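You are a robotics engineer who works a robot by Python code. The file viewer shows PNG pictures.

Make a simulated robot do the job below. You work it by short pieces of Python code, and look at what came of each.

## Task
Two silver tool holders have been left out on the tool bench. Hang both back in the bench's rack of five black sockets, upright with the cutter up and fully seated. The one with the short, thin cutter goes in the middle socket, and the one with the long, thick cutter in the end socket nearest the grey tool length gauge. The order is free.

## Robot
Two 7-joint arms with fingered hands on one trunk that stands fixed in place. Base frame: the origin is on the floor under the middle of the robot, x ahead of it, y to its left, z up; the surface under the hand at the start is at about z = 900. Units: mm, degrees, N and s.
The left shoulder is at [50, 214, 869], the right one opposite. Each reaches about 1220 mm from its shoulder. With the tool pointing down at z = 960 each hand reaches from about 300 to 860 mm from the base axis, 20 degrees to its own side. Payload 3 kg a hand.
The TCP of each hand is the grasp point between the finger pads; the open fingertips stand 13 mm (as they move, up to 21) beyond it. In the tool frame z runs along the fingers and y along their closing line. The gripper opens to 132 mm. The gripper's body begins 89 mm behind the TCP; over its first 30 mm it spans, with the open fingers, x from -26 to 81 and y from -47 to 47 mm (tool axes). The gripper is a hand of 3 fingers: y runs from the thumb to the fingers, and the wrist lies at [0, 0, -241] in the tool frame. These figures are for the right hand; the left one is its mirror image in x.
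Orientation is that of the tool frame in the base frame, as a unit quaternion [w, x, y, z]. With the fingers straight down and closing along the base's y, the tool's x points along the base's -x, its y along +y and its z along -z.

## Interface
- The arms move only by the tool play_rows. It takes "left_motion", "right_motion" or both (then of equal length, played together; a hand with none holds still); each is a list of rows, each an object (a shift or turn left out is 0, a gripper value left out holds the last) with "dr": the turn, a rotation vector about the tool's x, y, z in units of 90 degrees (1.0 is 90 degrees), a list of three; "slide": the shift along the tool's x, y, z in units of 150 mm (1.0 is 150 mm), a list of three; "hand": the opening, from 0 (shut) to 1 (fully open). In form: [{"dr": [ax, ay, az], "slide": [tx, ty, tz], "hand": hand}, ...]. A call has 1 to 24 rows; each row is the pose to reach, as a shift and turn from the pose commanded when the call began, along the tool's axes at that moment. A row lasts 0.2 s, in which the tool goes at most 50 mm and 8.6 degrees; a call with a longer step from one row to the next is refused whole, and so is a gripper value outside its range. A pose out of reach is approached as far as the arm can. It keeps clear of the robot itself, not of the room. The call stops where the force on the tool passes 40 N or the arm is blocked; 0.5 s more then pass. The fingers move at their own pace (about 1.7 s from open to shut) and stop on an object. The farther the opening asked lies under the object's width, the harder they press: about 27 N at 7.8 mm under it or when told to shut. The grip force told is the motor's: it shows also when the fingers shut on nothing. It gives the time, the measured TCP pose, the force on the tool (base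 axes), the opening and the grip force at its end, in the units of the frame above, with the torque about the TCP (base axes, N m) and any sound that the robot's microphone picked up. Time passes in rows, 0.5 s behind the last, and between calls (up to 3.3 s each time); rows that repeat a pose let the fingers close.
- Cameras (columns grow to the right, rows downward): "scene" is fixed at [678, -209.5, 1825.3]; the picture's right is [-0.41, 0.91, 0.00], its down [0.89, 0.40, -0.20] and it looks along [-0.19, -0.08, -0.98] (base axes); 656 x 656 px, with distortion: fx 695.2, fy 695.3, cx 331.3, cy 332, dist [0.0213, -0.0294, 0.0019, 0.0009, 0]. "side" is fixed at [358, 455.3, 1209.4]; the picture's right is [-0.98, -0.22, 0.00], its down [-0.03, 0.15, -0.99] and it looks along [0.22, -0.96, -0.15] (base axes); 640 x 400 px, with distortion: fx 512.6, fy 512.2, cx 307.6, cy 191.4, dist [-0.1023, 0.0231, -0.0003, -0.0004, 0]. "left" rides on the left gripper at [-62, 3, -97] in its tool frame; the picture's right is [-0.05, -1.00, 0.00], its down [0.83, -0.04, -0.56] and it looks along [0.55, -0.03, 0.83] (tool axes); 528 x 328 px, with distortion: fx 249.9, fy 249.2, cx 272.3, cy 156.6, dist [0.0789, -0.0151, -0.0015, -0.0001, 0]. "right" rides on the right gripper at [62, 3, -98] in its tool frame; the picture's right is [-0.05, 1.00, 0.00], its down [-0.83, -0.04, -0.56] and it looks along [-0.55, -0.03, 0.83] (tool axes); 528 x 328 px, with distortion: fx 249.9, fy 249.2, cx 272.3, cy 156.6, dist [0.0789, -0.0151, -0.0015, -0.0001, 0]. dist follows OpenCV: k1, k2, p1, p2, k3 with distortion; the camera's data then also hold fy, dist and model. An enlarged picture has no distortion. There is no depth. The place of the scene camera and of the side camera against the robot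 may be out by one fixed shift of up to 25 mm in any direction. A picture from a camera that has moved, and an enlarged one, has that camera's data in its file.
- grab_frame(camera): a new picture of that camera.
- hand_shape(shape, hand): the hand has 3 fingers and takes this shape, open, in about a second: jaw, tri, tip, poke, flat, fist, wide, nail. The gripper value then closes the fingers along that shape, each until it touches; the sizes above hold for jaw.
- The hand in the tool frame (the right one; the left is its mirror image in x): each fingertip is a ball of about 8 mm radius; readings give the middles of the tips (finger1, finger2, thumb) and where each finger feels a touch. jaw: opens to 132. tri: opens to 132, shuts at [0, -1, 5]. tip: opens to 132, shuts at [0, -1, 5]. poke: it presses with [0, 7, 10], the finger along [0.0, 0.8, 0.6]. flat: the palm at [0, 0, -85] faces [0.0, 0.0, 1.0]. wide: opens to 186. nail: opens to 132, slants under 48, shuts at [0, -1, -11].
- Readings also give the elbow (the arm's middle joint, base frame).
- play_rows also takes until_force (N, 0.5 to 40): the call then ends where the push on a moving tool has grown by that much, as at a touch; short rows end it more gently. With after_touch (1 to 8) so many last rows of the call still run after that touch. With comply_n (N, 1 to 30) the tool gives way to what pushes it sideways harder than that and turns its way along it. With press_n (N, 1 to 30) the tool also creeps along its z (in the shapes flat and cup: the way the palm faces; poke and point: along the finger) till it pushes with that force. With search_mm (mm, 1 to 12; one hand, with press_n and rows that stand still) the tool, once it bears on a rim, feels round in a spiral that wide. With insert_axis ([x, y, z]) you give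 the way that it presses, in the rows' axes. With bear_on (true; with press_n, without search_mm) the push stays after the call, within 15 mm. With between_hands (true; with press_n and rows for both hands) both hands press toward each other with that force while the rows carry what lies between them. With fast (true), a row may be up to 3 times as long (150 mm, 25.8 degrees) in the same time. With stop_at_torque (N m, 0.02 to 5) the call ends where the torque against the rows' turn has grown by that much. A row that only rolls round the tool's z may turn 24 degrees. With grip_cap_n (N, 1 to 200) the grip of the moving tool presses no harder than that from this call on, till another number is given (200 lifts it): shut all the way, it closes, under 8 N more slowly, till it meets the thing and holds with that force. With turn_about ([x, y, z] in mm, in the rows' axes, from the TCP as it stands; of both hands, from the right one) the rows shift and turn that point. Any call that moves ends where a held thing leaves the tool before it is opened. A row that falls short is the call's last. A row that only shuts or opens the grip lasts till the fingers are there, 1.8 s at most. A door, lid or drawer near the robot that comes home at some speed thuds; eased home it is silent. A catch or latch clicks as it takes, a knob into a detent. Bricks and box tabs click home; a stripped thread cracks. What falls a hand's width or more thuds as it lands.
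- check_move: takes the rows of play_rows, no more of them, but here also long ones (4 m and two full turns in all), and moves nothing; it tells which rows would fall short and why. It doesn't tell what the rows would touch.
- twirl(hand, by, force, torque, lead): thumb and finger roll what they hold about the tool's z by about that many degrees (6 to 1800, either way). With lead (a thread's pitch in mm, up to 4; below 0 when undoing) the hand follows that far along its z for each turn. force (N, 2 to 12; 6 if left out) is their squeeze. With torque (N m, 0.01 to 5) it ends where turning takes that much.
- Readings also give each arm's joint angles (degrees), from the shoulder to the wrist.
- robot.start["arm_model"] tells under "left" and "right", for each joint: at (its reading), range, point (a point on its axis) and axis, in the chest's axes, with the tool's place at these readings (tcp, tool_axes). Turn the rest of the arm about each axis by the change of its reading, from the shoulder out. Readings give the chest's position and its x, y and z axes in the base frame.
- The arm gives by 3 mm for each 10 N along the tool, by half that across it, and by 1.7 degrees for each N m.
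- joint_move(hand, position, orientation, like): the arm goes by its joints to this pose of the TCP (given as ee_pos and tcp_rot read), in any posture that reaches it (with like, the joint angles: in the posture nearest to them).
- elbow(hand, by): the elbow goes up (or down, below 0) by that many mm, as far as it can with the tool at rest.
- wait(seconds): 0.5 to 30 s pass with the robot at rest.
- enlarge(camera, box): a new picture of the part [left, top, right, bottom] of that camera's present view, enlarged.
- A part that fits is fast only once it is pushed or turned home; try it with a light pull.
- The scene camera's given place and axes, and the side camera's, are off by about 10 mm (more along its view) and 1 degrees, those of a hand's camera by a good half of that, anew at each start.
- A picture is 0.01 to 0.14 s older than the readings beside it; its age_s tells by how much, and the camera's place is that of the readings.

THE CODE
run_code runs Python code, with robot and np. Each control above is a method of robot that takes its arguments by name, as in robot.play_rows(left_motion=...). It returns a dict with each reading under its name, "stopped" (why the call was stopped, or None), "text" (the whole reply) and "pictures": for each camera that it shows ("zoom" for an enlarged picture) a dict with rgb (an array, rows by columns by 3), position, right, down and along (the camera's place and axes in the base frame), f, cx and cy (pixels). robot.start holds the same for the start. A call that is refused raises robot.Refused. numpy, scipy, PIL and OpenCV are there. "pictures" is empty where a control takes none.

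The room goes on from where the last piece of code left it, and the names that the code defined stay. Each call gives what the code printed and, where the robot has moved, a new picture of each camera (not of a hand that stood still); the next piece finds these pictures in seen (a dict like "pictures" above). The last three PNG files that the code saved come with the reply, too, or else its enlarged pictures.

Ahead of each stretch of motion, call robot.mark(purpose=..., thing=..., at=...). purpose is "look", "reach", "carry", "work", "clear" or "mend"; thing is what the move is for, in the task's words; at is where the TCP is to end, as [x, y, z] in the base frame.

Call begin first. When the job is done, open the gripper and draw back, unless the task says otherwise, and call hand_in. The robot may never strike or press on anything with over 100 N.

Request:
begin()

```text
The code runs in /workdir/runs/start0.
time: 0.0
left_ee_pos: [532.7, -3.0, 1132.6]
left_tcp_rot: [0.0, 0.201, 0.98, 0.001]
left_ft_force: [-0.1, 0.4, -0.3]
left_torque: [0.0, -0.01, -0.03]
left_width: 132.0
left_grasp_force: 0.2
left_shape: jaw
left_fingertips: [[-12.3, 73.3, 5.3], [11.4, 74.0, 5.2], [-0.5, -74.8, 3.8]]
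left_joint angles: [-24.8, 6.9, 0.4, 15.5, -0.8, 32.4, 91.3]
left_elbow: [306.2, 99.1, 1453.0]
right_ee_pos: [352.4, -400.8, 1209.5]
right_tcp_rot: [0.0, 0.201, 0.98, 0.001]
right_ft_force: [0.1, -0.6, -0.4]
right_torque: [0.0, 0.02, 0.0]
right_width: 132.1
right_grasp_force: 0.1
right_shape: jaw
right_fingertips: [[11.6, 74.5, 4.8], [-12.2, 74.2, 5.5], [0.0, -74.7, 4.7]]
right_joint angles: [27.7, -1.6, 2.3, 20.3, -4.6, 34.4, -95.2]
right_elbow: [132.1, -283.8, 1507.2]
chest position: [-0.0, 0.2, 954.2]
chest axes: [[1.0, 0.0, 0.0], [0.0, 1.0, 0.0], [0.0, 0.0, 1.0]]
at 0 s; pictures: scene, right, left, side
```

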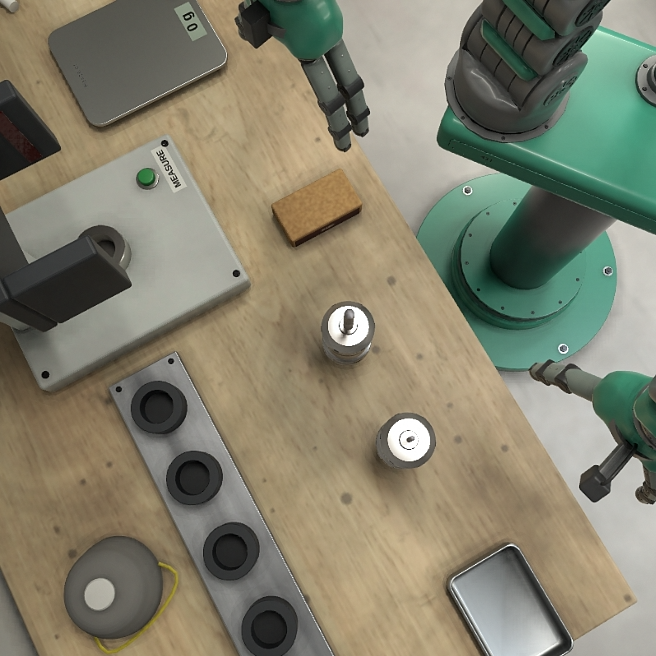

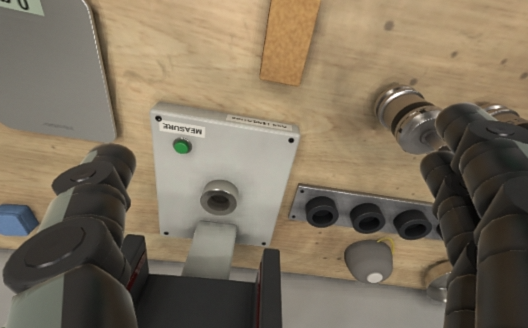

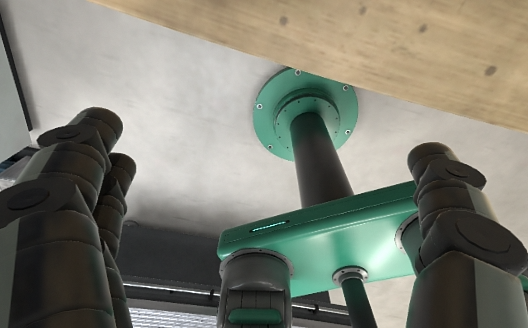

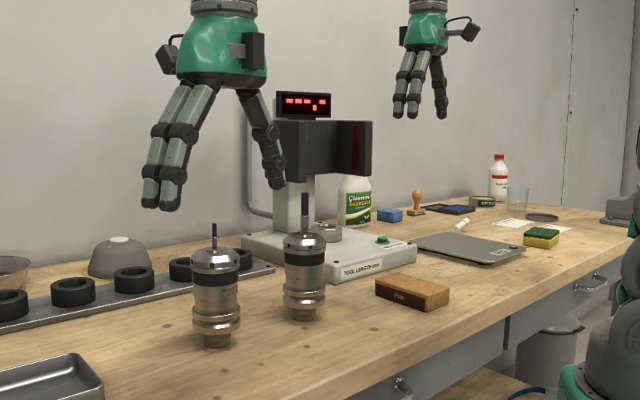

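```python
import json
print(robot.start.keys())
for k,v in robot.start['pictures'].items():
    print(k,{a:(b if a!='rgb' else b.shape) for a,b in v.items()})
print(robot.start['arm_model'])
r=robot.enlarge(camera='side',box=[170,180,350,360])
r2=robot.enlarge(camera='scene',box=[290,280,470,490])
print(r['text'])
```

```text
dict_keys(['stopped', 'text', 'time', 'left_ee_pos', 'left_tcp_rot', 'left_ft_force', 'left_torque', 'left_width', 'left_grasp_force', 'left_shape', 'left_fingertips', 'left_joint angles', 'left_elbow', 'right_ee_pos', 'right_tcp_rot', 'right_ft_force', 'right_torque', 'right_width', 'right_grasp_force', 'right_shape', 'right_fingertips', 'right_joint angles', 'right_elbow', 'chest position', 'chest axes', 'pictures', 'arm_model'])
scene {'position': array([ 678. , -209.5, 1825.3]), 'right': array([-0.4093,  0.9124,  0.    ]), 'down': array([ 0.8934,  0.4008, -0.203 ]), 'along': array([-0.1852, -0.0831, -0.9792]), 'f': 695.2, 'cx': 331.3, 'cy': 332.0, 'fy': 695.3, 'dist': array([ 0.0213, -0.0294,  0.0019,  0.0009,  0.    ]), 'model': 'radial', 'age_s': 0.031, 'rgb': (656, 656, 3)}
right {'position': array([ 296.1, -373. , 1305.5]), 'right': array([ 0.4401,  0.898 , -0.0016]), 'down': array([ 0.7477, -0.3655,  0.5544]), 'along': array([ 0.4972, -0.2452, -0.8323]), 'f': 249.9, 'cx': 272.3, 'cy': 156.6, 'fy': 249.2, 'dist': array([ 0.0789, -0.0151, -0.0015, -0.0001,  0.    ]), 'model': 'radial', 'age_s': 0.04, 'rgb': (328, 528, 3)}
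left {'position': array([ 591.8,  -24.9, 1231.2]), 'right': array([-3.443e-01, -9.389e-01,  6.000e-04]), 'down': array([-0.7807,  0.2866,  0.5553]), 'along': array([-0.5216,  0.1907, -0.8316]), 'f': 249.9, 'cx': 272.3, 'cy': 156.6, 'fy': 249.2, 'dist': array([ 0.0789, -0.0151, -0.0015, -0.0001,  0.    ]), 'model': 'radial', 'age_s': 0.053, 'rgb': (328, 528, 3)}
side {'position': array([ 358. ,  455.3, 1209.4]), 'right': array([-0.9757, -0.2193,  0.    ]), 'down': array([-0.033 ,  0.1467, -0.9886]), 'along': array([ 0.2168, -0.9646, -0.1504]), 'f': 512.6, 'cx': 307.6, 'cy': 191.4, 'fy': 512.2, 'dist': array([-0.1023,  0.0231, -0.0003, -0.0004,  0.    ]), 'model': 'radial', 'age_s': 0.037, 'rgb': (400, 640, 3)}
{'left': {'at': [-24.84, 6.85, 0.4, 15.53, -0.75, 32.45, 91.29], 'range': [[-141.0, 141.0], [-24.0, 37.0], [-36.0, 36.0], [-17.0, 37.0], [-164.0, 164.0], [-39.0, 39.0], [-172.0, 172.0]], 'point': [[50.0, 213.8, -85.0], [74.5, 202.4, 148.8], [123.0, 180.5, 290.7], [306.4, 99.7, 499.3], [374.8, 68.6, 509.0], [533.3, -3.5, 421.2], [533.3, -3.5, 361.2]], 'axis': [[0.0, 0.0, 1.0], [1.2603, 2.7224, 0.0], [-1.6993, 0.7867, 0.7024], [1.6625, 3.6378, -0.0521], [-0.9028, 0.4108, -0.1276], [1.2424, 2.7306, -0.0001], [0.0002, -0.0001, 1.0]], 'slides': [False, False, False, False, False, False, False], 'tcp': [533.3, -3.5, 179.9], 'tool_axes': [[-0.9193, 0.3936, 0.0002], [0.3936, 0.9193, 0.0], [-0.0002, 0.0001, -1.0]]}, 'right': {'at': [27.72, -1.56, 2.26, 20.33, -4.63, 34.45, -95.24], 'range': [[-141.0, 141.0], [-24.0, 37.0], [-36.0, 36.0], [-17.0, 37.0], [-164.0, 164.0], [-39.0, 39.0], [-172.0, 172.0]], 'point': [[50.0, -213.7, -85.0], [44.5, -210.9, 151.4], [32.2, -207.8, 302.3], [131.3, -281.3, 553.4], [196.1, -316.3, 570.9], [352.0, -400.7, 496.2], [352.0, -400.7, 436.2]],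 'axis': [[0.0, 0.0, -1.0], [1.3953, 2.6558, 0.0], [1.7646, -0.9271, 0.163], [1.8319, 3.542, 0.314], [0.8557, -0.4631, 0.2308], [1.4277, 2.6385, 0.0], [0.0001, 0.0, -1.0]], 'slides': [False, False, False, False, False, False, False], 'tcp': [352.0, -400.7, 254.9], 'tool_axes': [[-0.9193, 0.3936, -0.0001], [0.3936, 0.9193, 0.0], [0.0001, 0.0, -1.0]]}}
2.16 times; it has an f, cx and cy of its own
at 0 s; pictures: 002_zoom.png, 003_zoom.png
```

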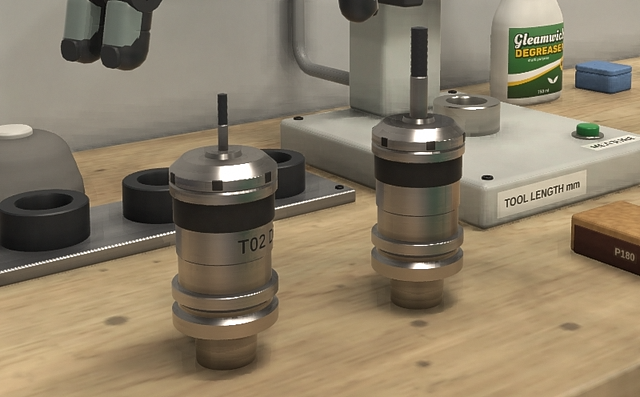

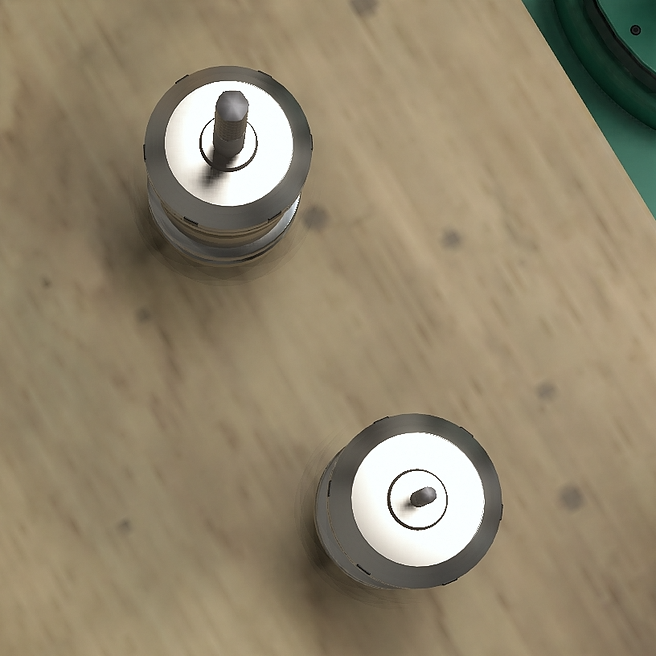

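```python
import cv2
from PIL import Image
S=robot.start['pictures']
def ray(c,u,v):
    if 'dist' in c and c['dist'] is not None and np.any(c['dist']):
        K=np.array([[c['f'],0,c['cx']],[0,c.get('fy',c['f']),c['cy']],[0,0,1]])
        x,y=cv2.undistortPoints(np.array([[[u,v]]],float),K,np.array(c['dist'],float))[0,0]
    else:
        x=(u-c['cx'])/c['f']; y=(v-c['cy'])/c.get('fy',c['f'])
    d=x*np.array(c['right'])+y*np.array(c['down'])+np.array(c['along'])
    return np.array(c['position'],float),d/np.linalg.norm(d)
def onz(c,u,v,z):
    p,d=ray(c,u,v); return p+d*(z-p[2])/d[2]
def proj(c,P):
    q=np.array(P,float)-c['position']
    X=np.array([q@c['right'],q@c['down'],q@c['along']])
    K=np.array([[c['f'],0,c['cx']],[0,c.get('fy',c['f']),c['cy']],[0,0,1]])
    dist=np.array(c['dist'],float) if c.get('dist') is not None else np.zeros(5)
    return cv2.projectPoints(X[None],np.zeros(3),np.zeros(3),K,dist)[0][0,0]
def tri(*rays):
    A=np.zeros((3,3));b=np.zeros(3)
    for p,d in rays:
        M=np.eye(3)-np.outer(d,d);A+=M;b+=M@p
    X=np.linalg.solve(A,b)
    return X,[round(float(np.linalg.norm(np.cross(X-p,d))),1) for p,d in rays]
Z={}
def zoom(name,cam,box):
    r=robot.enlarge(camera=cam,box=box); Z[name]=r['pictures']['zoom']; 
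    print(name,{a:(b if a!='rgb' else b.shape) for a,b in Z[name].items()})
    return Z[name]
Z['s0']=r['pictures']['zoom'];Z['c0']=r2['pictures']['zoom']
zoom('sA','side',[160,215,270,355]);zoom('sB','side',[250,185,360,325]);zoom('sR','side',[0,220,280,360]);
```

```text
sA {'position': array([ 358. ,  455.3, 1209.4]), 'right': array([-0.9757, -0.2193,  0.    ]), 'down': array([-0.033 ,  0.1467, -0.9886]), 'along': array([ 0.2168, -0.9646, -0.1504]), 'f': 1419.7, 'cx': 580.3, 'cy': -65.6, 'age_s': 0.037, 'rgb': (397, 640, 3)}
sB {'position': array([ 358. ,  455.3, 1209.4]), 'right': array([-0.9757, -0.2193,  0.    ]), 'down': array([-0.033 ,  0.1467, -0.9886]), 'along': array([ 0.2168, -0.9646, -0.1504]), 'f': 1439.7, 'cx': 327.3, 'cy': 17.9, 'age_s': 0.037, 'rgb': (397, 640, 3)}
sR {'position': array([ 358. ,  455.3, 1209.4]), 'right': array([-0.9757, -0.2193,  0.    ]), 'down': array([-0.033 ,  0.1467, -0.9886]), 'along': array([ 0.2168, -0.9646, -0.1504]), 'f': 1113.0, 'cx': 699.9, 'cy': -25.0, 'age_s': 0.037, 'rgb': (397, 640, 3)}
at 0 s; pictures: 004_zoom.png, 005_zoom.png, 006_zoom.png
```

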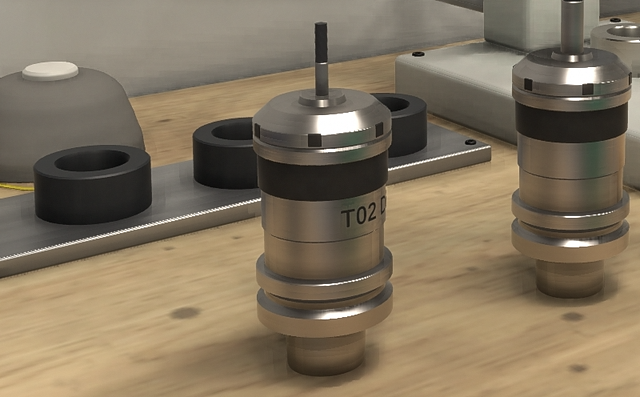

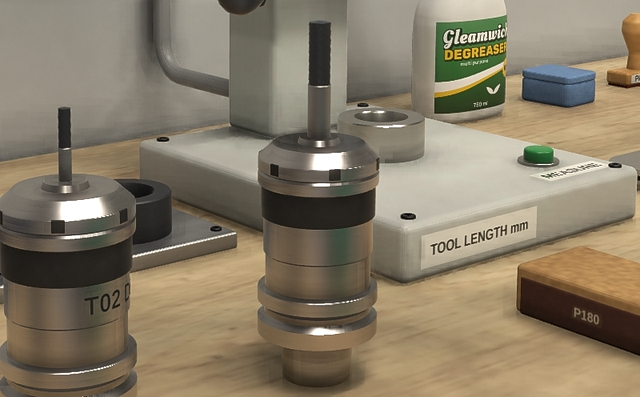

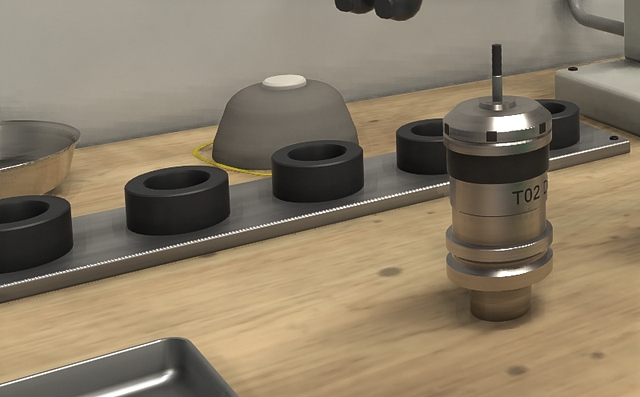

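```python
zoom('cR','scene',[90,340,410,656]);zoom('rR','right',[280,70,520,250]);zoom('cR1','scene',[100,345,240,515]);
```

```text
cR {'position': array([ 678. , -209.5, 1825.3]), 'right': array([-0.4093,  0.9124,  0.    ]), 'down': array([ 0.8934,  0.4008, -0.203 ]), 'along': array([-0.1852, -0.0831, -0.9792]), 'f': 1426.6, 'cx': 494.4, 'cy': -10.5, 'age_s': 0.031, 'rgb': (656, 656, 3)}
rR {'position': array([ 296.1, -373. , 1305.5]), 'right': array([ 0.4401,  0.898 , -0.0016]), 'down': array([ 0.7477, -0.3655,  0.5544]), 'along': array([ 0.4972, -0.2452, -0.8323]), 'f': 458.9, 'cx': 41.7, 'cy': 157.7, 'age_s': 0.04, 'rgb': (328, 528, 3)}
cR1 {'position': array([ 678. , -209.5, 1825.3]), 'right': array([-0.4093,  0.9124,  0.    ]), 'down': array([ 0.8934,  0.4008, -0.203 ]), 'along': array([-0.1852, -0.0831, -0.9792]), 'f': 2688.6, 'cx': 951.0, 'cy': -49.6, 'age_s': 0.031, 'rgb': (656, 656, 3)}
at 0 s; pictures: 007_zoom.png, 008_zoom.png, 009_zoom.png
```

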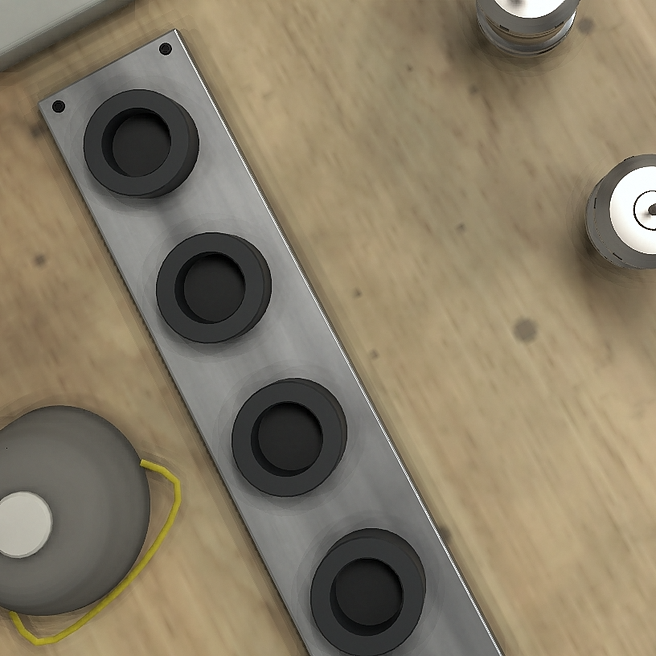

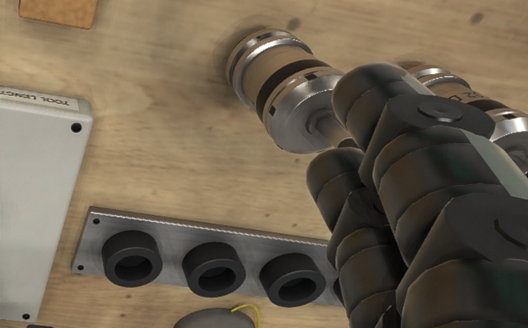

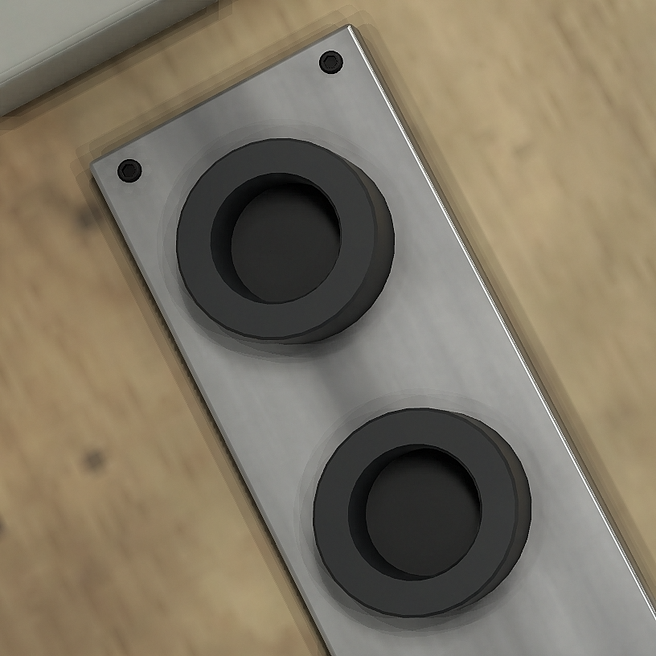

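```python
print('Atip',tri(ray(Z['c0'],427,495),ray(Z['sA'],321,24)))
print('Btip',tri(ray(Z['c0'],233,105),ray(Z['sB'],320,22)))
print('s3',tri(ray(Z['cR'],286,438),ray(Z['sR'],317,152)),tri(ray(Z['cR'],286,438),ray(Z['sR'],317,152),ray(Z['rR'],293,287)))
print('s4',tri(ray(Z['cR'],365,600),ray(Z['sR'],177,179)))
print('screw',tri(ray(Z['cR1'],330,62),ray(Z['sA'],470,142)),tri(ray(Z['cR1'],330,62),ray(Z['sA'],470,142),ray(Z['rR'],96,221)))
from scipy.spatial.transform import Rotation as Rot
def Rq(q): return Rot.from_quat([q[1],q[2],q[3],q[0]]).as_matrix()
st=robot.start
tips={}
for h in ['left','right']:
    R=Rq(st[h+'_tcp_rot']);p=np.array(st[h+'_ee_pos'])
    for i,t in enumerate(st[h+'_fingertips']):
        P=p+R@np.array(t);tips[h,i]=P
        print(h,i,P.round(1),proj(S['scene'],P).round(1),proj(S['side'],P).round(1))
zoom('sL','side',[130,130,300,230]);zoom('sRt','side',[370,60,470,130]);zoom('cRt','scene',[300,70,400,170]);
```

```text
Atip (array([ 610.63732976, -145.19592078, 1070.49062997]), [4.7, 4.7])
Btip (array([ 518.19099249, -260.40662185, 1096.76495426]), [4.5, 4.5])
s3 (array([ 815.13624752, -281.77449224,  948.25378358]), [7.4, 7.4]) (array([ 816.72557547, -288.60036407,  940.50900988]), [7.2, 11.5, 8.0])
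s4 (array([ 876.03874186, -201.12174879,  948.93104837]), [6.5, 6.5])
screw (array([ 635.47267341, -461.14472573,  919.29120325]), [7.1, 7.1]) (array([ 635.17307623, -466.64535392,  915.66264533]), [6.8, 8.9, 4.7])
left 0 [ 572.9   59.6 1127.4] [627.7 492.1] [165.8 209.7]
left 1 [ 551.4   69.5 1127.5] [644.7 475.8] [183.2 212.8]
left 2 [ 503.7  -72.  1128.7] [526.4 372.6] [283.  189.2]
right 0 [ 371.1 -327.7 1204.9] [349.7 130.2] [414.3 117.1]
right 1 [ 392.8 -337.4 1204.1] [331.4 145.8] [399.8 117.4]
right 2 [ 323.  -469.5 1204.7] [239.4  36.5] [443.5 117. ]
sL {'position': array([ 358. ,  455.3, 1209.4]), 'right': array([-0.9757, -0.2193,  0.    ]), 'down': array([-0.033 ,  0.1467, -0.9886]), 'along': array([ 0.2168, -0.9646, -0.1504]), 'f': 1902.6, 'cx': 668.1, 'cy': 241.2, 'age_s': 0.037, 'rgb': (397, 640, 3)}
sRt {'position': array([ 358. ,  455.3, 1209.4]), 'right': array([-0.9757, -0.2193,  0.    ]), 'down': array([-0.033 ,  0.1467, -0.9886]), 'along': array([ 0.2168, -0.9646, -0.1504]), 'f': 2819.8, 'cx': -306.6, 'cy': 735.9, 'age_s': 0.037, 'rgb': (397, 640, 3)}
cRt {'position': array([ 678. , -209.5, 1825.3]), 'right': array([-0.4093,  0.9124,  0.    ]), 'down': array([ 0.8934,  0.4008, -0.203 ]), 'along': array([-0.1852, -0.0831, -0.9792]), 'f': 4562.1, 'cx': 205.8, 'cy': 1718.8, 'age_s': 0.031, 'rgb': (656, 656, 3)}
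at 0 s; pictures: 010_zoom.png, 011_zoom.png, 012_zoom.png
```

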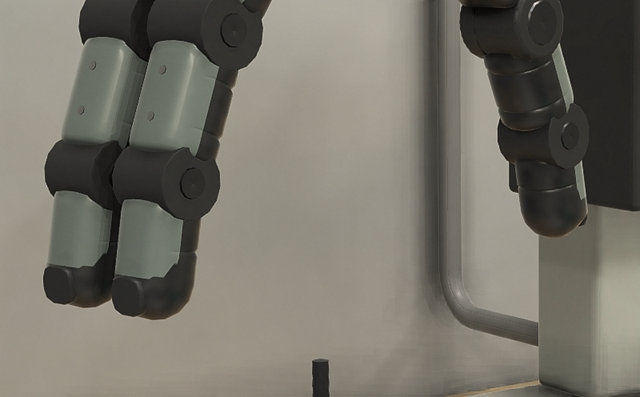

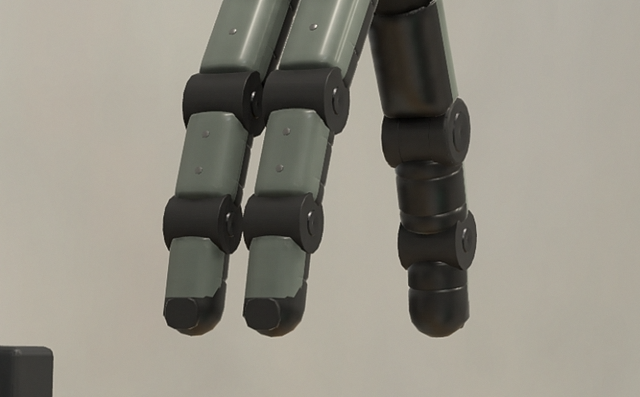

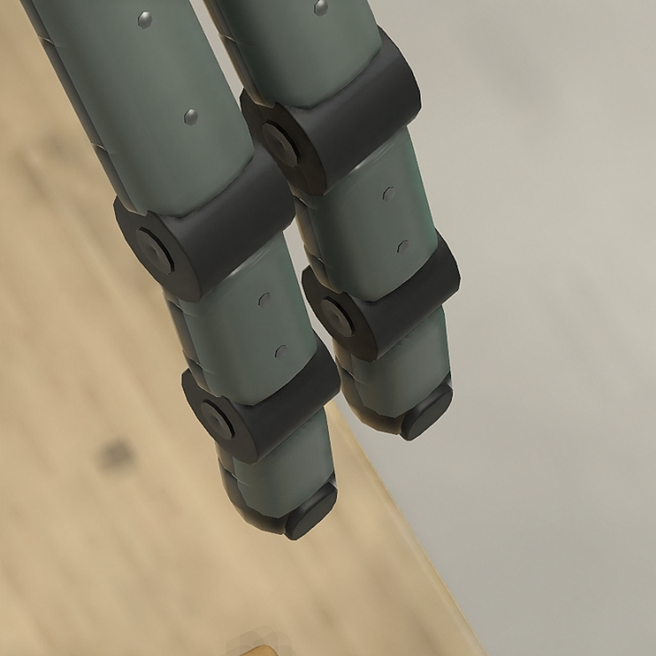

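```python
zoom('cL','scene',[510,330,620,440]);zoom('cG','scene',[0,110,290,400]);zoom('rG','right',[140,80,330,270]);
```

```text
cL {'position': array([ 678. , -209.5, 1825.3]), 'right': array([-0.4093,  0.9124,  0.    ]), 'down': array([ 0.8934,  0.4008, -0.203 ]), 'along': array([-0.1852, -0.0831, -0.9792]), 'f': 4152.7, 'cx': -1063.1, 'cy': 13.2, 'age_s': 0.031, 'rgb': (656, 656, 3)}
cG {'position': array([ 678. , -209.5, 1825.3]), 'right': array([-0.4093,  0.9124,  0.    ]), 'down': array([ 0.8934,  0.4008, -0.203 ]), 'along': array([-0.1852, -0.0831, -0.9792]), 'f': 1572.8, 'cx': 749.0, 'cy': 502.2, 'age_s': 0.031, 'rgb': (656, 656, 3)}
rG {'position': array([ 296.1, -373. , 1305.5]), 'right': array([ 0.4401,  0.898 , -0.0016]), 'down': array([ 0.7477, -0.3655,  0.5544]), 'along': array([ 0.4972, -0.2452, -0.8323]), 'f': 436.1, 'cx': 326.9, 'cy': 132.6, 'age_s': 0.04, 'rgb': (328, 528, 3)}
at 0 s; pictures: 013_zoom.png, 014_zoom.png, 015_zoom.png
```

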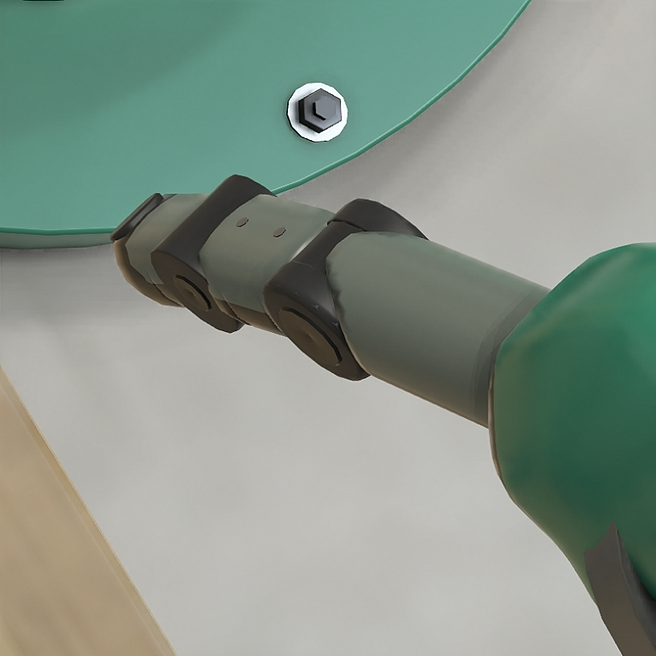

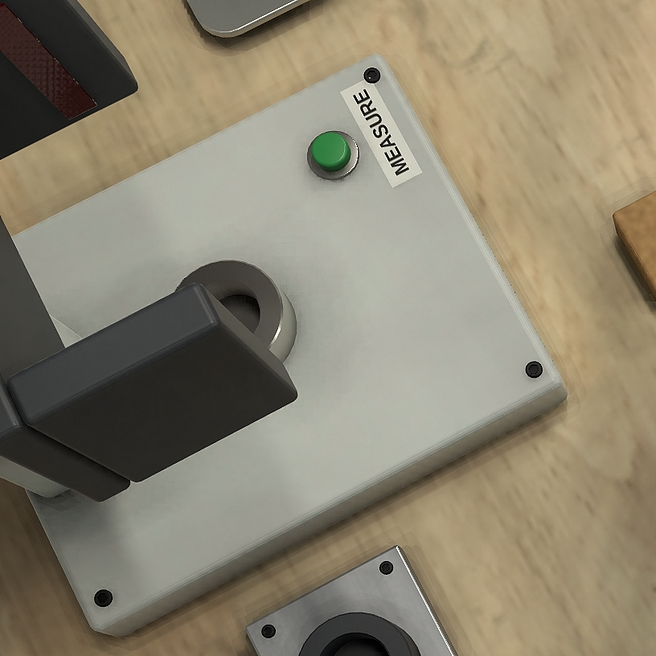

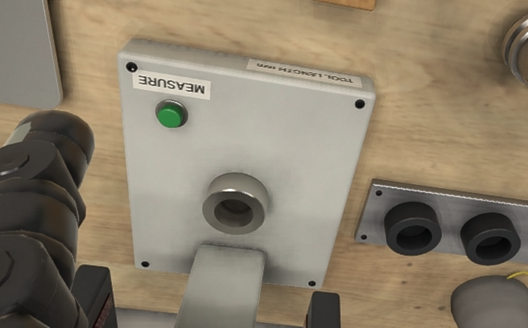

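```python
zoom('sG','side',[230,80,430,290]);zoom('cA','scene',[355,390,465,500]);zoom('cB','scene',[295,280,405,390]);
```

```text
sG {'position': array([ 358. ,  455.3, 1209.4]), 'right': array([-0.9757, -0.2193,  0.    ]), 'down': array([-0.033 ,  0.1467, -0.9886]), 'along': array([ 0.2168, -0.9646, -0.1504]), 'f': 957.9, 'cx': 277.2, 'cy': 210.5, 'age_s': 0.037, 'rgb': (397, 640, 3)}
cA {'position': array([ 678. , -209.5, 1825.3]), 'right': array([-0.4093,  0.9124,  0.    ]), 'down': array([ 0.8934,  0.4008, -0.203 ]), 'along': array([-0.1852, -0.0831, -0.9792]), 'f': 4149.5, 'cx': -140.8, 'cy': -344.7, 'age_s': 0.031, 'rgb': (656, 656, 3)}
cB {'position': array([ 678. , -209.5, 1825.3]), 'right': array([-0.4093,  0.9124,  0.    ]), 'down': array([ 0.8934,  0.4008, -0.203 ]), 'along': array([-0.1852, -0.0831, -0.9792]), 'f': 4146.4, 'cx': 216.5, 'cy': 310.1, 'age_s': 0.031, 'rgb': (656, 656, 3)}
at 0 s; pictures: 016_zoom.png, 017_zoom.png, 018_zoom.png
```

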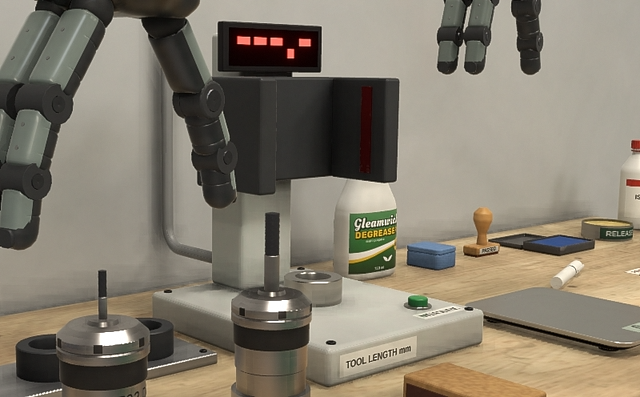

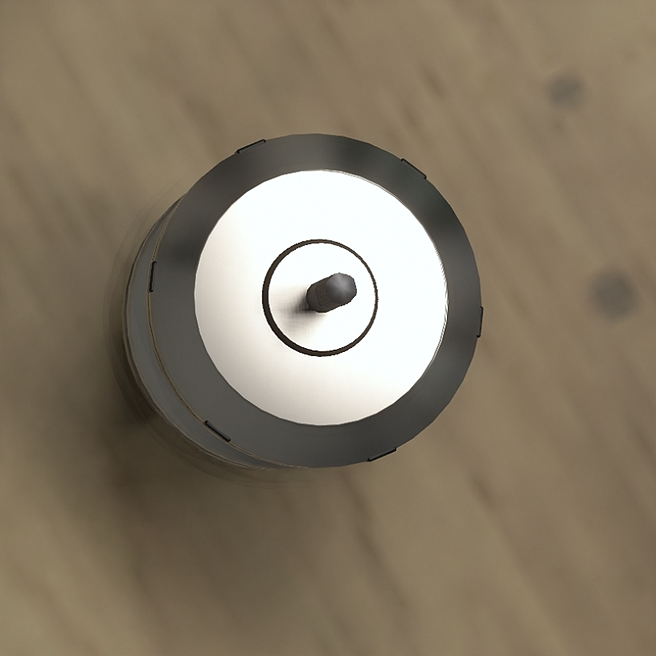

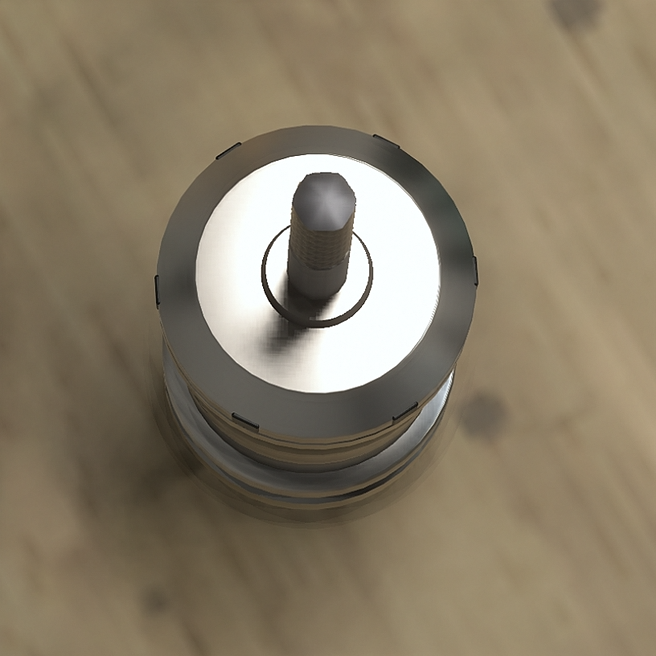

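```python
from scipy.optimize import least_squares
def adj(c,e):
    # e: shift(3), rotvec deg(3) in base axes
    R=Rot.from_rotvec(np.radians(e[3:])).as_matrix()
    d=dict(c);d['position']=np.array(c['position'])+e[:3]
    for k in('right','down','along'): d[k]=R@np.array(c[k])
    return d
def camof(n): return {'c':'scene','s':'side','r':'right'}[n[0]]
obs=[('L0','sL',82,276,4),('L1','sL',163,287,4),('L2','sL',549,208,4),('R1','sRt',195,308,4),('R0','sRt',274,308,4),('R2','sRt',438,311,4),
('R1','cRt',272,482,10),('R0','cRt',390,385,10),('L2','cL',165,252,10),
('g1','cG',534,369,1),('g1','sB',408,215,1),('g1','rG',359,104,1),('g2','cG',372,75,1),('g2','sB',615,165,1),('g2','rG',132,67,1),
('g3','cG',103,597,1),('g3','sB',163,139,1),('g3','rG',312,283,1),('g4','rG',145,264,1),('g4','sB',362,104,1),
('bt','cG',330,150,1.5),('bt','sB',539,150,1.5),('bt','rG',170,116,1.5),
('r1','cR1',330,62,1.5),('r1','sA',470,142,1),('r1','rR',96,221,1),('r2','cR1',129,171,1.5),('r2','rR',80,268,1),
('s1','cR1',276,238,1.5),('s1','rR',132,267,1.5),('s2','cR1',415,512,1.5),('s2','rR',214,277,1.5),('s3','cR',286,438,1),('s3','rR',295,288,1.5),('s3','sA',92,160,1.5),('s4','cR',365,601,1),('s4','sR',177,179,1.5),
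('At','cA',340,289,2),('At','sA',321,24,1),('Bt','cB',325,202,2),('Bt','sB',320,23,1),('Ac','cA',321,297,1.5),('Ac','sA',322,96,1.5),('Bc','cB',317,270,1.5),('Bc','sB',319,138,1.5)]
known={'L0':tips['left',0],'L1':tips['left',1],'L2':tips['left',2],'R0':tips['right',0],'R1':tips['right',1],'R2':tips['right',2]}
names=sorted({o[0] for o in obs}-set(known))
X0={n:tri(*[ray(Z[o[1]],o[2],o[3]) for o in obs if o[0]==n])[0] for n in names}
bolts=[(467.5,190.3),(608.3,271),(563.3,348.8)]
def unpack(x):
    E={'scene':x[0:6],'side':x[6:12],'right':x[12:18]}
    P=dict(known);P.update({n:x[18+3*i:21+3*i] for i,n in enumerate(names)})
    return E,P
def res(x):
    E,P=unpack(x);r=[]
    for n,z,u,v,s in obs:
        r+=list((proj(adj(Z[z],E[camof(z)]),P[n])-[u,v])/s)
    for k,(a,b) in {'scene':(14,1),'side':(14,1),'right':(4,.5)}.items():
        r+=list(E[k][:3]/a)+list(E[k][3:]/b)
    for g in (['g1','g2','g3','g4'],['s1','s2','s3','s4'],['r1','r2'],['Ac','Bc']):
        zz=np.array([P[n][2] for n in g]); r+=list((zz-zz.mean())/.3)
    for a in 'AB': r+=list((P[a+'t'][:2]-P[a+'c'][:2])/.3)
    r+=list((P['s1']-2*P['s2']+P['s3'])/.3)+list((P['s2']-2*P['s3']+P['s4'])/.3)
    return np.array(r)
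x0=np.concatenate([np.zeros(18)]+[X0[n] for n in names])
sol=least_squares(res,x0);E,P=unpack(sol.x)
print(sol.cost,{k:v.round(2) for k,v in E.items()})
cov=np.linalg.inv(sol.jac.T@sol.jac);sd=np.sqrt(np.diag(cov))
for i,n in enumerate(names):print(n,P[n].round(1),sd[18+3*i:21+3*i].round(1))
rr=res(sol.x)
for i,o in enumerate(obs):
    if abs(rr[2*i:2*i+2]).max()>1.2:print(o,rr[2*i:2*i+2].round(1))
cs=adj(S['scene'],E['scene'])
for b in bolts: 
    q=onz(cs,*b,25);print(q.round(1),np.hypot(*q[:2]).round(1),np.degrees(np.arctan2(q[1],q[0])).round(1))
```

```text
14.552995667660676 {'scene': array([-0.13, -6.51, -6.78, -0.13, -0.26,  0.24]), 'side': array([ -1.25, -14.63, -12.1 ,  -0.56,   0.58,  -0.13]), 'right': array([-1.15, -1.42,  0.14,  0.04, -0.13,  0.15])}
Ac [ 608.9 -155.2 1028.9] [0.8 1.4 1. ]
At [ 609.  -155.3 1062.5] [0.8 1.4 0.8]
Bc [ 517.2 -270.7 1028.9] [0.7 1.1 1. ]
Bt [ 517.3 -270.6 1089.1] [0.7 1.1 0.8]
bt [ 426.4 -605.4  950.6] [1.6 2.9 1.9]
g1 [ 496.4 -438.7  942.7] [1.3 2.  1.7]
g2 [ 371.  -608.4  942.6] [1.5 2.9 1.7]
g3 [ 716.  -601.3  942.6] [2.5 2.8 1.7]
g4 [ 592.1 -772.8  942.7] [2.8 4.1 1.7]
r1 [ 634.1 -471.9  914.2] [1.8 2.2 1.9]
r2 [ 695.3 -517.2  914.3] [2.2 2.4 1.9]
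s1 [ 694.  -454.4  940.1] [1.9 2.1 1.8]
s2 [ 754.  -373.8  940.1] [1.9 2.  1.8]
s3 [ 814.1 -293.3  940.1] [2.  2.  1.8]
s4 [ 874.5 -212.6  940.2] [2.1 2.2 1.8]
('L0', 'sL', 82, 276, 4) [ 1.8 -0.1]
('L1', 'sL', 163, 287, 4) [-1.6 -0. ]
('s3', 'cR', 286, 438, 1) [-0.2  1.8]
('s4', 'cR', 365, 601, 1) [ 0.1 -1.9]
[-167.7 -197.3   25. ] 259.0 -130.4
[-108.9  230.8   25. ] 255.2 115.3
[138.4 196.2  25. ] 240.1 54.8
at 0 s; pictures: none, as the robot has not moved
```

```python
def C(n): return adj(Z[n],E[camof(n)])
def onaxis(c,u,v,xy):
    p,d=ray(c,u,v);t=((np.array(xy)-p[:2])@d[:2])/(d[:2]@d[:2]);q=p+t*d
    return round(q[2],1),round(float(np.linalg.norm(q[:2]-xy)),1)
A=P['Ac'][:2].copy();B=P['Bc'][:2].copy()
for nm,u,v in [('bot',288,361),('bot',364,359),('shk',287,340),('shk',365,338),('fl0',257,313),('fl0',393,308),('fl1',257,297),('fl2',257,275),('fl3',257,262),('fl3',392,258),('body',263,230),('body',385,228),('band0',259,185),('band1',257,158),('band1',388,152),('nut0',253,143),('nut1',252,122),('nut1',392,119)]:
    print(nm,onaxis(C('sA'),u,v,A))
for nm,u,v in [('bot',282,373),('bot',351,371),('fl0',258,330),('nut1',258,160),('nut1',379,160)]:
    print('B',nm,onaxis(C('sB'),u,v,B))
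c=C('cR1')
for u,v in [(177,240),(374,238),(211,240),(341,238)]: print(np.linalg.norm(onz(c,u,v,940)[:2]-P['s1'][:2]).round(1))
# socket floor: centre at (290,246)
print('floor',onaxis(c,294,243,P['s1'][:2]))
# gauge head
print('head top near corner',tri(ray(C('cG'),213,312),ray(C('sG'),268,80)))
print('head bot near corner',tri(ray(C('cG'),296,397),ray(C('sG'),268,193)))
for u,v in [(10,385),(22,420),(198,285)]: print(onz(C('cG'),u,v,1170).round())
print(onz(C('cG'),566,398,940),onz(C('cG'),105,635,940))
Image.fromarray(Z['sA']['rgb']).crop((220,0,430,397)).resize((630,1191),Image.LANCZOS).save('a.png')
```

```text
bot (np.float64(901.2), 17.6)
bot (np.float64(899.7), 17.8)
shk (np.float64(911.7), 17.9)
shk (np.float64(910.2), 18.3)
fl0 (np.float64(926.3), 31.3)
fl0 (np.float64(924.7), 31.6)
fl1 (np.float64(934.1), 31.2)
fl2 (np.float64(944.8), 31.0)
fl3 (np.float64(951.1), 30.8)
fl3 (np.float64(949.5), 31.3)
body (np.float64(966.3), 27.8)
body (np.float64(964.3), 28.2)
band0 (np.float64(988.0), 29.2)
band1 (np.float64(1000.9), 29.8)
band1 (np.float64(1001.1), 29.8)
nut0 (np.float64(1008.1), 31.5)
nut1 (np.float64(1018.0), 31.7)
nut1 (np.float64(1017.0), 31.8)
B bot (np.float64(901.4), 18.2)
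B bot (np.float64(902.9), 18.4)
B fl0 (np.float64(925.3), 31.1)
B nut1 (np.float64(1017.2), 31.5)
B nut1 (np.float64(1017.9), 31.2)
32.5
31.9
21.4
21.1
floor (np.float64(916.9), 0.2)
head top near corner (array([ 579.01424696, -510.32523984, 1188.77365789]), [1.5, 1.5])
head bot near corner (array([ 580.02820659, -507.16561878, 1073.50800374]), [4.5, 4.5])
[ 642. -582. 1170.]
[ 654. -570. 1170.]
[ 569. -530. 1170.]
[ 503.72417135 -414.94223497  940.        ] [ 734.43625201 -591.04163494  940.        ]
at 0 s; pictures: a.png
```

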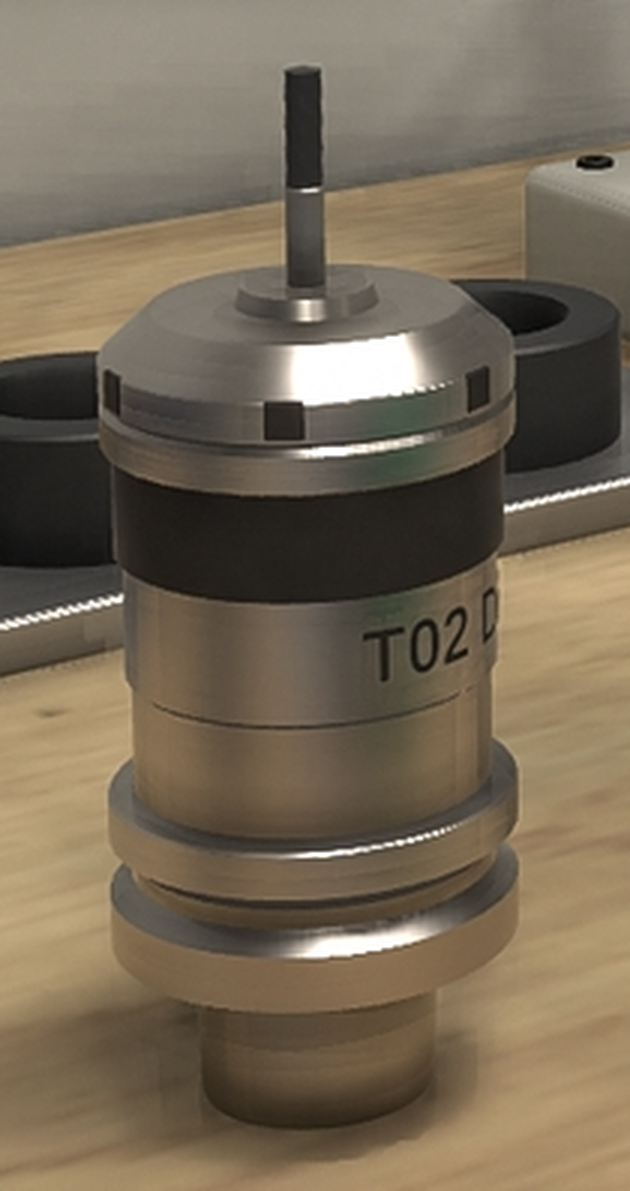

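```python
last=robot.start
def pose(r=None,h='right'):
    r=r or last
    return np.array(r[h+'_ee_pos'],float),Rq(r[h+'_tcp_rot'])
def row(p0,R0,p,R=None,hand=None):
    d={'slide':[float(x) for x in R0.T@(np.array(p,float)-p0)/150]}
    if R is not None: d['dr']=[float(x) for x in Rot.from_matrix(R0.T@R).as_rotvec()/(np.pi/2)]
    if hand is not None: d['hand']=float(hand)
    return d
def Rdown(yaw):
    # yaw: heading of the tool's -x in the base frame
    a=np.radians(yaw);return np.array([[-np.cos(a),-np.sin(a),0],[-np.sin(a),np.cos(a),0],[0,0,-1]])
p0,R0=pose();print(R0.round(3),Rdown(-23.2).round(3))
s1=P['s1'][:2];s3=P['s3'][:2]
Rd=Rdown(-23.2)
W=[[*B,1120],[*B,1013],[*B,1075],[*s1,1075],[*s1,1028],[*s1,1140],[*A,1100],[*A,1013],[*A,1075],[*s3,1075],[*s3,1028],[*s3,1120]]
r=robot.check_move(right_motion=[row(p0,R0,w,Rd) for w in W]);print(r['text'])
```

```text
[[-0.919  0.394  0.   ]
 [ 0.394  0.919  0.002]
 [ 0.     0.002 -1.   ]] [[-0.919  0.394  0.   ]
 [ 0.394  0.919  0.   ]
 [ 0.     0.    -1.   ]]
right hand would fall short: row 6, 7, 10, 11, 12 (row 6: joint 6 at its end (1 is at the shoulder); short by 41.0 mm and 0.0 degrees; no clear posture reaches the last pose from here; it does with the tool turned by [6.0, -14.0, 0.0] degrees about the base axes)
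right fingertips at the last pose, as now bent (base frame): [[832.0, -221.0, 1114.0], [854.0, -230.0, 1114.0], [784.0, -362.0, 1115.0]]
at 0 s; pictures: scene, side
```

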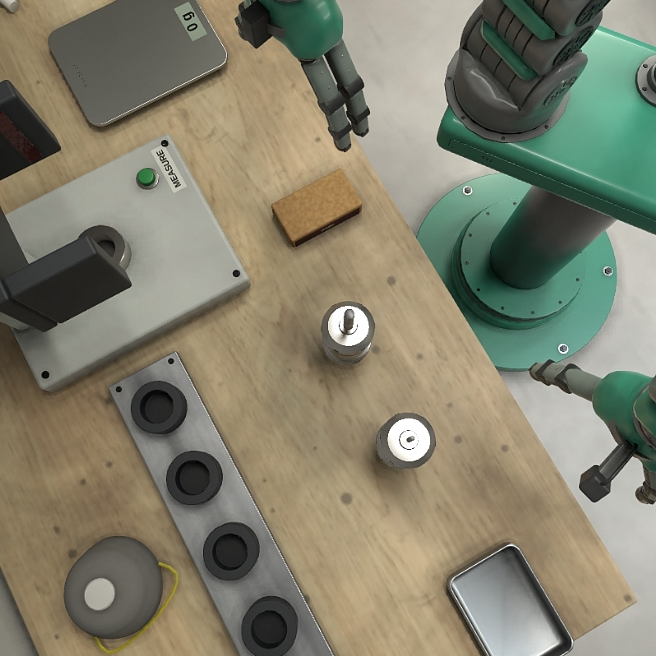

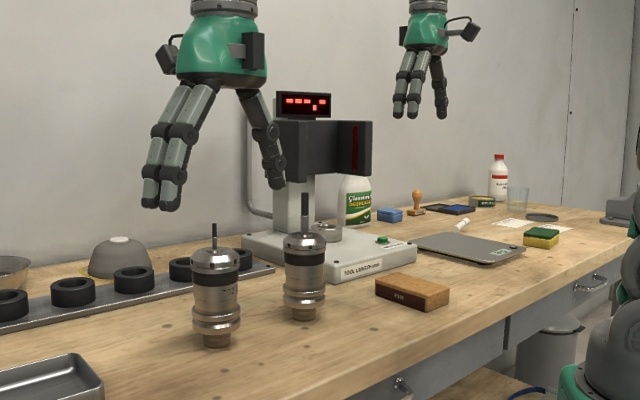

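```python
def Rt(yaw,tilt):
    R=Rdown(yaw)@Rot.from_euler('y',-tilt,degrees=True).as_matrix();return R
print(Rt(-23.2,20).round(3))
for yaw in(-23.2,-10):
  for tilt in (8,12,16,20,25):
    Rg=Rt(yaw,tilt);zt=Rg[:,2]
    W=[np.r_[B,1008]-110*zt,[*B,1008],[*B,1065],[*s1,1065],[*s1,1023],np.r_[s1,1023]-115*zt,np.r_[A,1008]-100*zt,[*A,1008],[*A,1065],[*s3,1065],[*s3,1023],np.r_[s3,1023]-120*zt]
    r=robot.check_move(right_motion=[row(p0,R0,w,Rg) for w in W]);print(yaw,tilt,r['text'].split('\n')[0])
```

```text
[[-0.864  0.394  0.314]
 [ 0.37   0.919 -0.135]
 [-0.342  0.    -0.94 ]]
-23.2 8 right hand would fall short: row 12 (row 12: joint 6 at its end (1 is at the shoulder); short by 61.0 mm and 0.0 degrees; no clear posture reaches the last pose from here; it does with the tool turned by [5.0, -14.0, 2.0] degrees about the base axes)
-23.2 12 every row is in reach
-23.2 16 every row is in reach
-23.2 20 every row is in reach
-23.2 25 every row is in reach
-10 8 right hand would fall short: row 12 (row 12: joint 6 at its end (1 is at the shoulder); short by 59.0 mm and 0.0 degrees; no clear posture reaches the last pose from here; it does with the tool turned by [9.0, -12.0, 1.0] degrees about the base axes)
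-10 12 every row is in reach
-10 16 every row is in reach
-10 20 every row is in reach
-10 25 every row is in reach
at 0 s; pictures: scene, side
```

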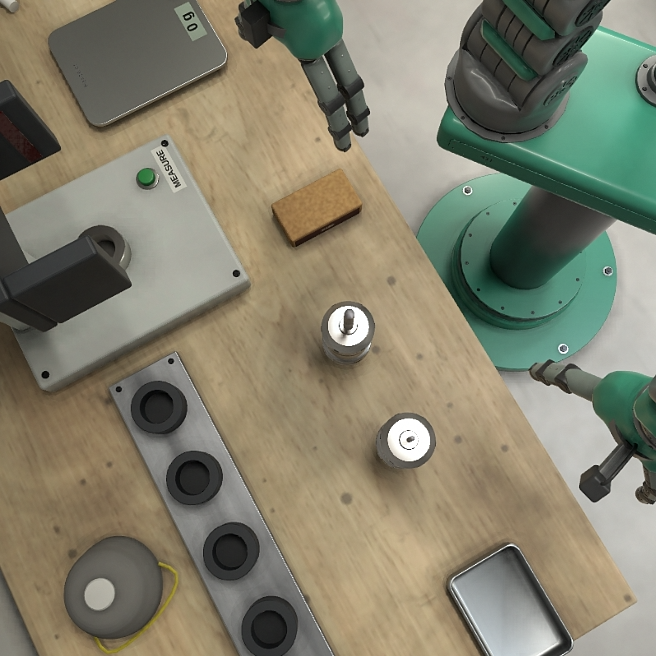

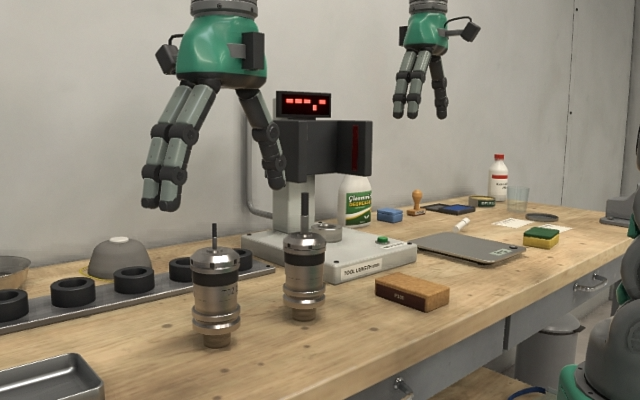

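```python
from scipy.spatial.transform import Slerp
Rg=Rt(-23.2,16);zt=Rg[:,2]
cmd={'p':p0.copy(),'R':R0.copy()}
def bez(pts,t):
    pts=[np.array(p,float) for p in pts]
    while len(pts)>1: pts=[(1-t)*a+t*b for a,b in zip(pts[:-1],pts[1:])]
    return pts[0]
def plan(ctrl,n,R1=None,hand=None,ease=True):
    # ctrl: Bezier control points after the present commanded position
    pa,Ra=cmd['p'],cmd['R'];R1=Ra if R1 is None else R1
    ts=np.linspace(0,1,200);pts=np.array([bez([pa]+list(ctrl),t) for t in ts])
    L=np.r_[0,np.cumsum(np.linalg.norm(np.diff(pts,axis=0),axis=1))]
    sl=Slerp([0,1],Rot.from_matrix([Ra,R1]));out=[]
    for i in range(1,n+1):
        u=i/n;s=(3*u*u-2*u**3) if ease else u
        p=np.array([np.interp(s*L[-1],L,pts[:,k]) for k in range(3)])
        h=None if hand is None else hand[0]+(hand[1]-hand[0])*s
        out.append((p,sl(s).as_matrix(),h))
    return out
def show(r):
    for k in('time','stopped','right_ee_pos','right_tcp_rot','right_ft_force','right_torque','right_width','right_grasp_force','right_fingertips'):print(k,r.get(k))
def play(way,**kw):
    global last
    rows=[row(cmd['p'],cmd['R'],p,R,h) for p,R,h in way]
    r=robot.play_rows(right_motion=rows,**kw);last=r
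    if r['stopped'] or 'press_n' in kw: cmd['p'],cmd['R']=pose(r)
    else: cmd['p'],cmd['R']=way[-1][0].copy(),way[-1][1].copy()
    print(r['text']);return r
gB=np.r_[B,1008.];pre=gB-85*zt
way=plan([pre-70*zt+[-10,-15,0],pre],10,Rg,hand=(1,0.76))
print(np.array([w[0] for w in way]).round())
robot.mark(purpose='reach',thing='tool holder with the long, thick cutter',at=[float(x) for x in gB])
r=play(way)
```

```text
[[ 357. -396. 1208.]
 [ 368. -383. 1202.]
 [ 385. -364. 1193.]
 [ 406. -341. 1182.]
 [ 428. -318. 1167.]
 [ 450. -296. 1150.]
 [ 470. -278. 1131.]
 [ 484. -267. 1111.]
 [ 493. -262. 1096.]
 [ 496. -261. 1090.]]
time: 2.5
left_ee_pos: [532.7, -3.0, 1132.6]
left_tcp_rot: [0.0, 0.201, 0.98, 0.001]
left_ft_force: [-0.4, 0.7, 0.1]
left_torque: [-0.02, -0.01, -0.01]
left_width: 132.0
left_grasp_force: 0.1
left_shape: jaw
left_fingertips: [[-12.3, 73.3, 5.3], [11.4, 74.0, 5.2], [-0.5, -74.8, 3.8]]
left_joint angles: [-24.8, 6.9, 0.4, 15.5, -0.7, 32.4, 91.3]
left_elbow: [306.2, 99.1, 1453.0]
right_ee_pos: [494.9, -260.0, 1088.5]
right_tcp_rot: [0.137, 0.198, 0.97, -0.029]
right_ft_force: [0.0, 0.2, 0.6]
right_torque: [0.01, 0.01, -0.01]
right_width: 100.3
right_grasp_force: 0.0
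right_shape: jaw
right_fingertips: [[12.2, 55.8, 5.3], [-12.0, 56.3, 5.9], [0.3, -58.4, 4.5]]
right_joint angles: [8.5, -1.4, -7.6, 27.3, 12.5, 20.0, -79.3]
right_elbow: [196.0, -173.3, 1463.4]
right joints allow a turn about the tool's z of: [280.0, -140.0]
chest position: [-0.0, 0.2, 954.2]
chest axes: [[1.0, 0.0, 0.0], [0.0, 1.0, 0.0], [0.0, 0.0, 1.0]]
at 3 s; pictures: scene, right, side
```

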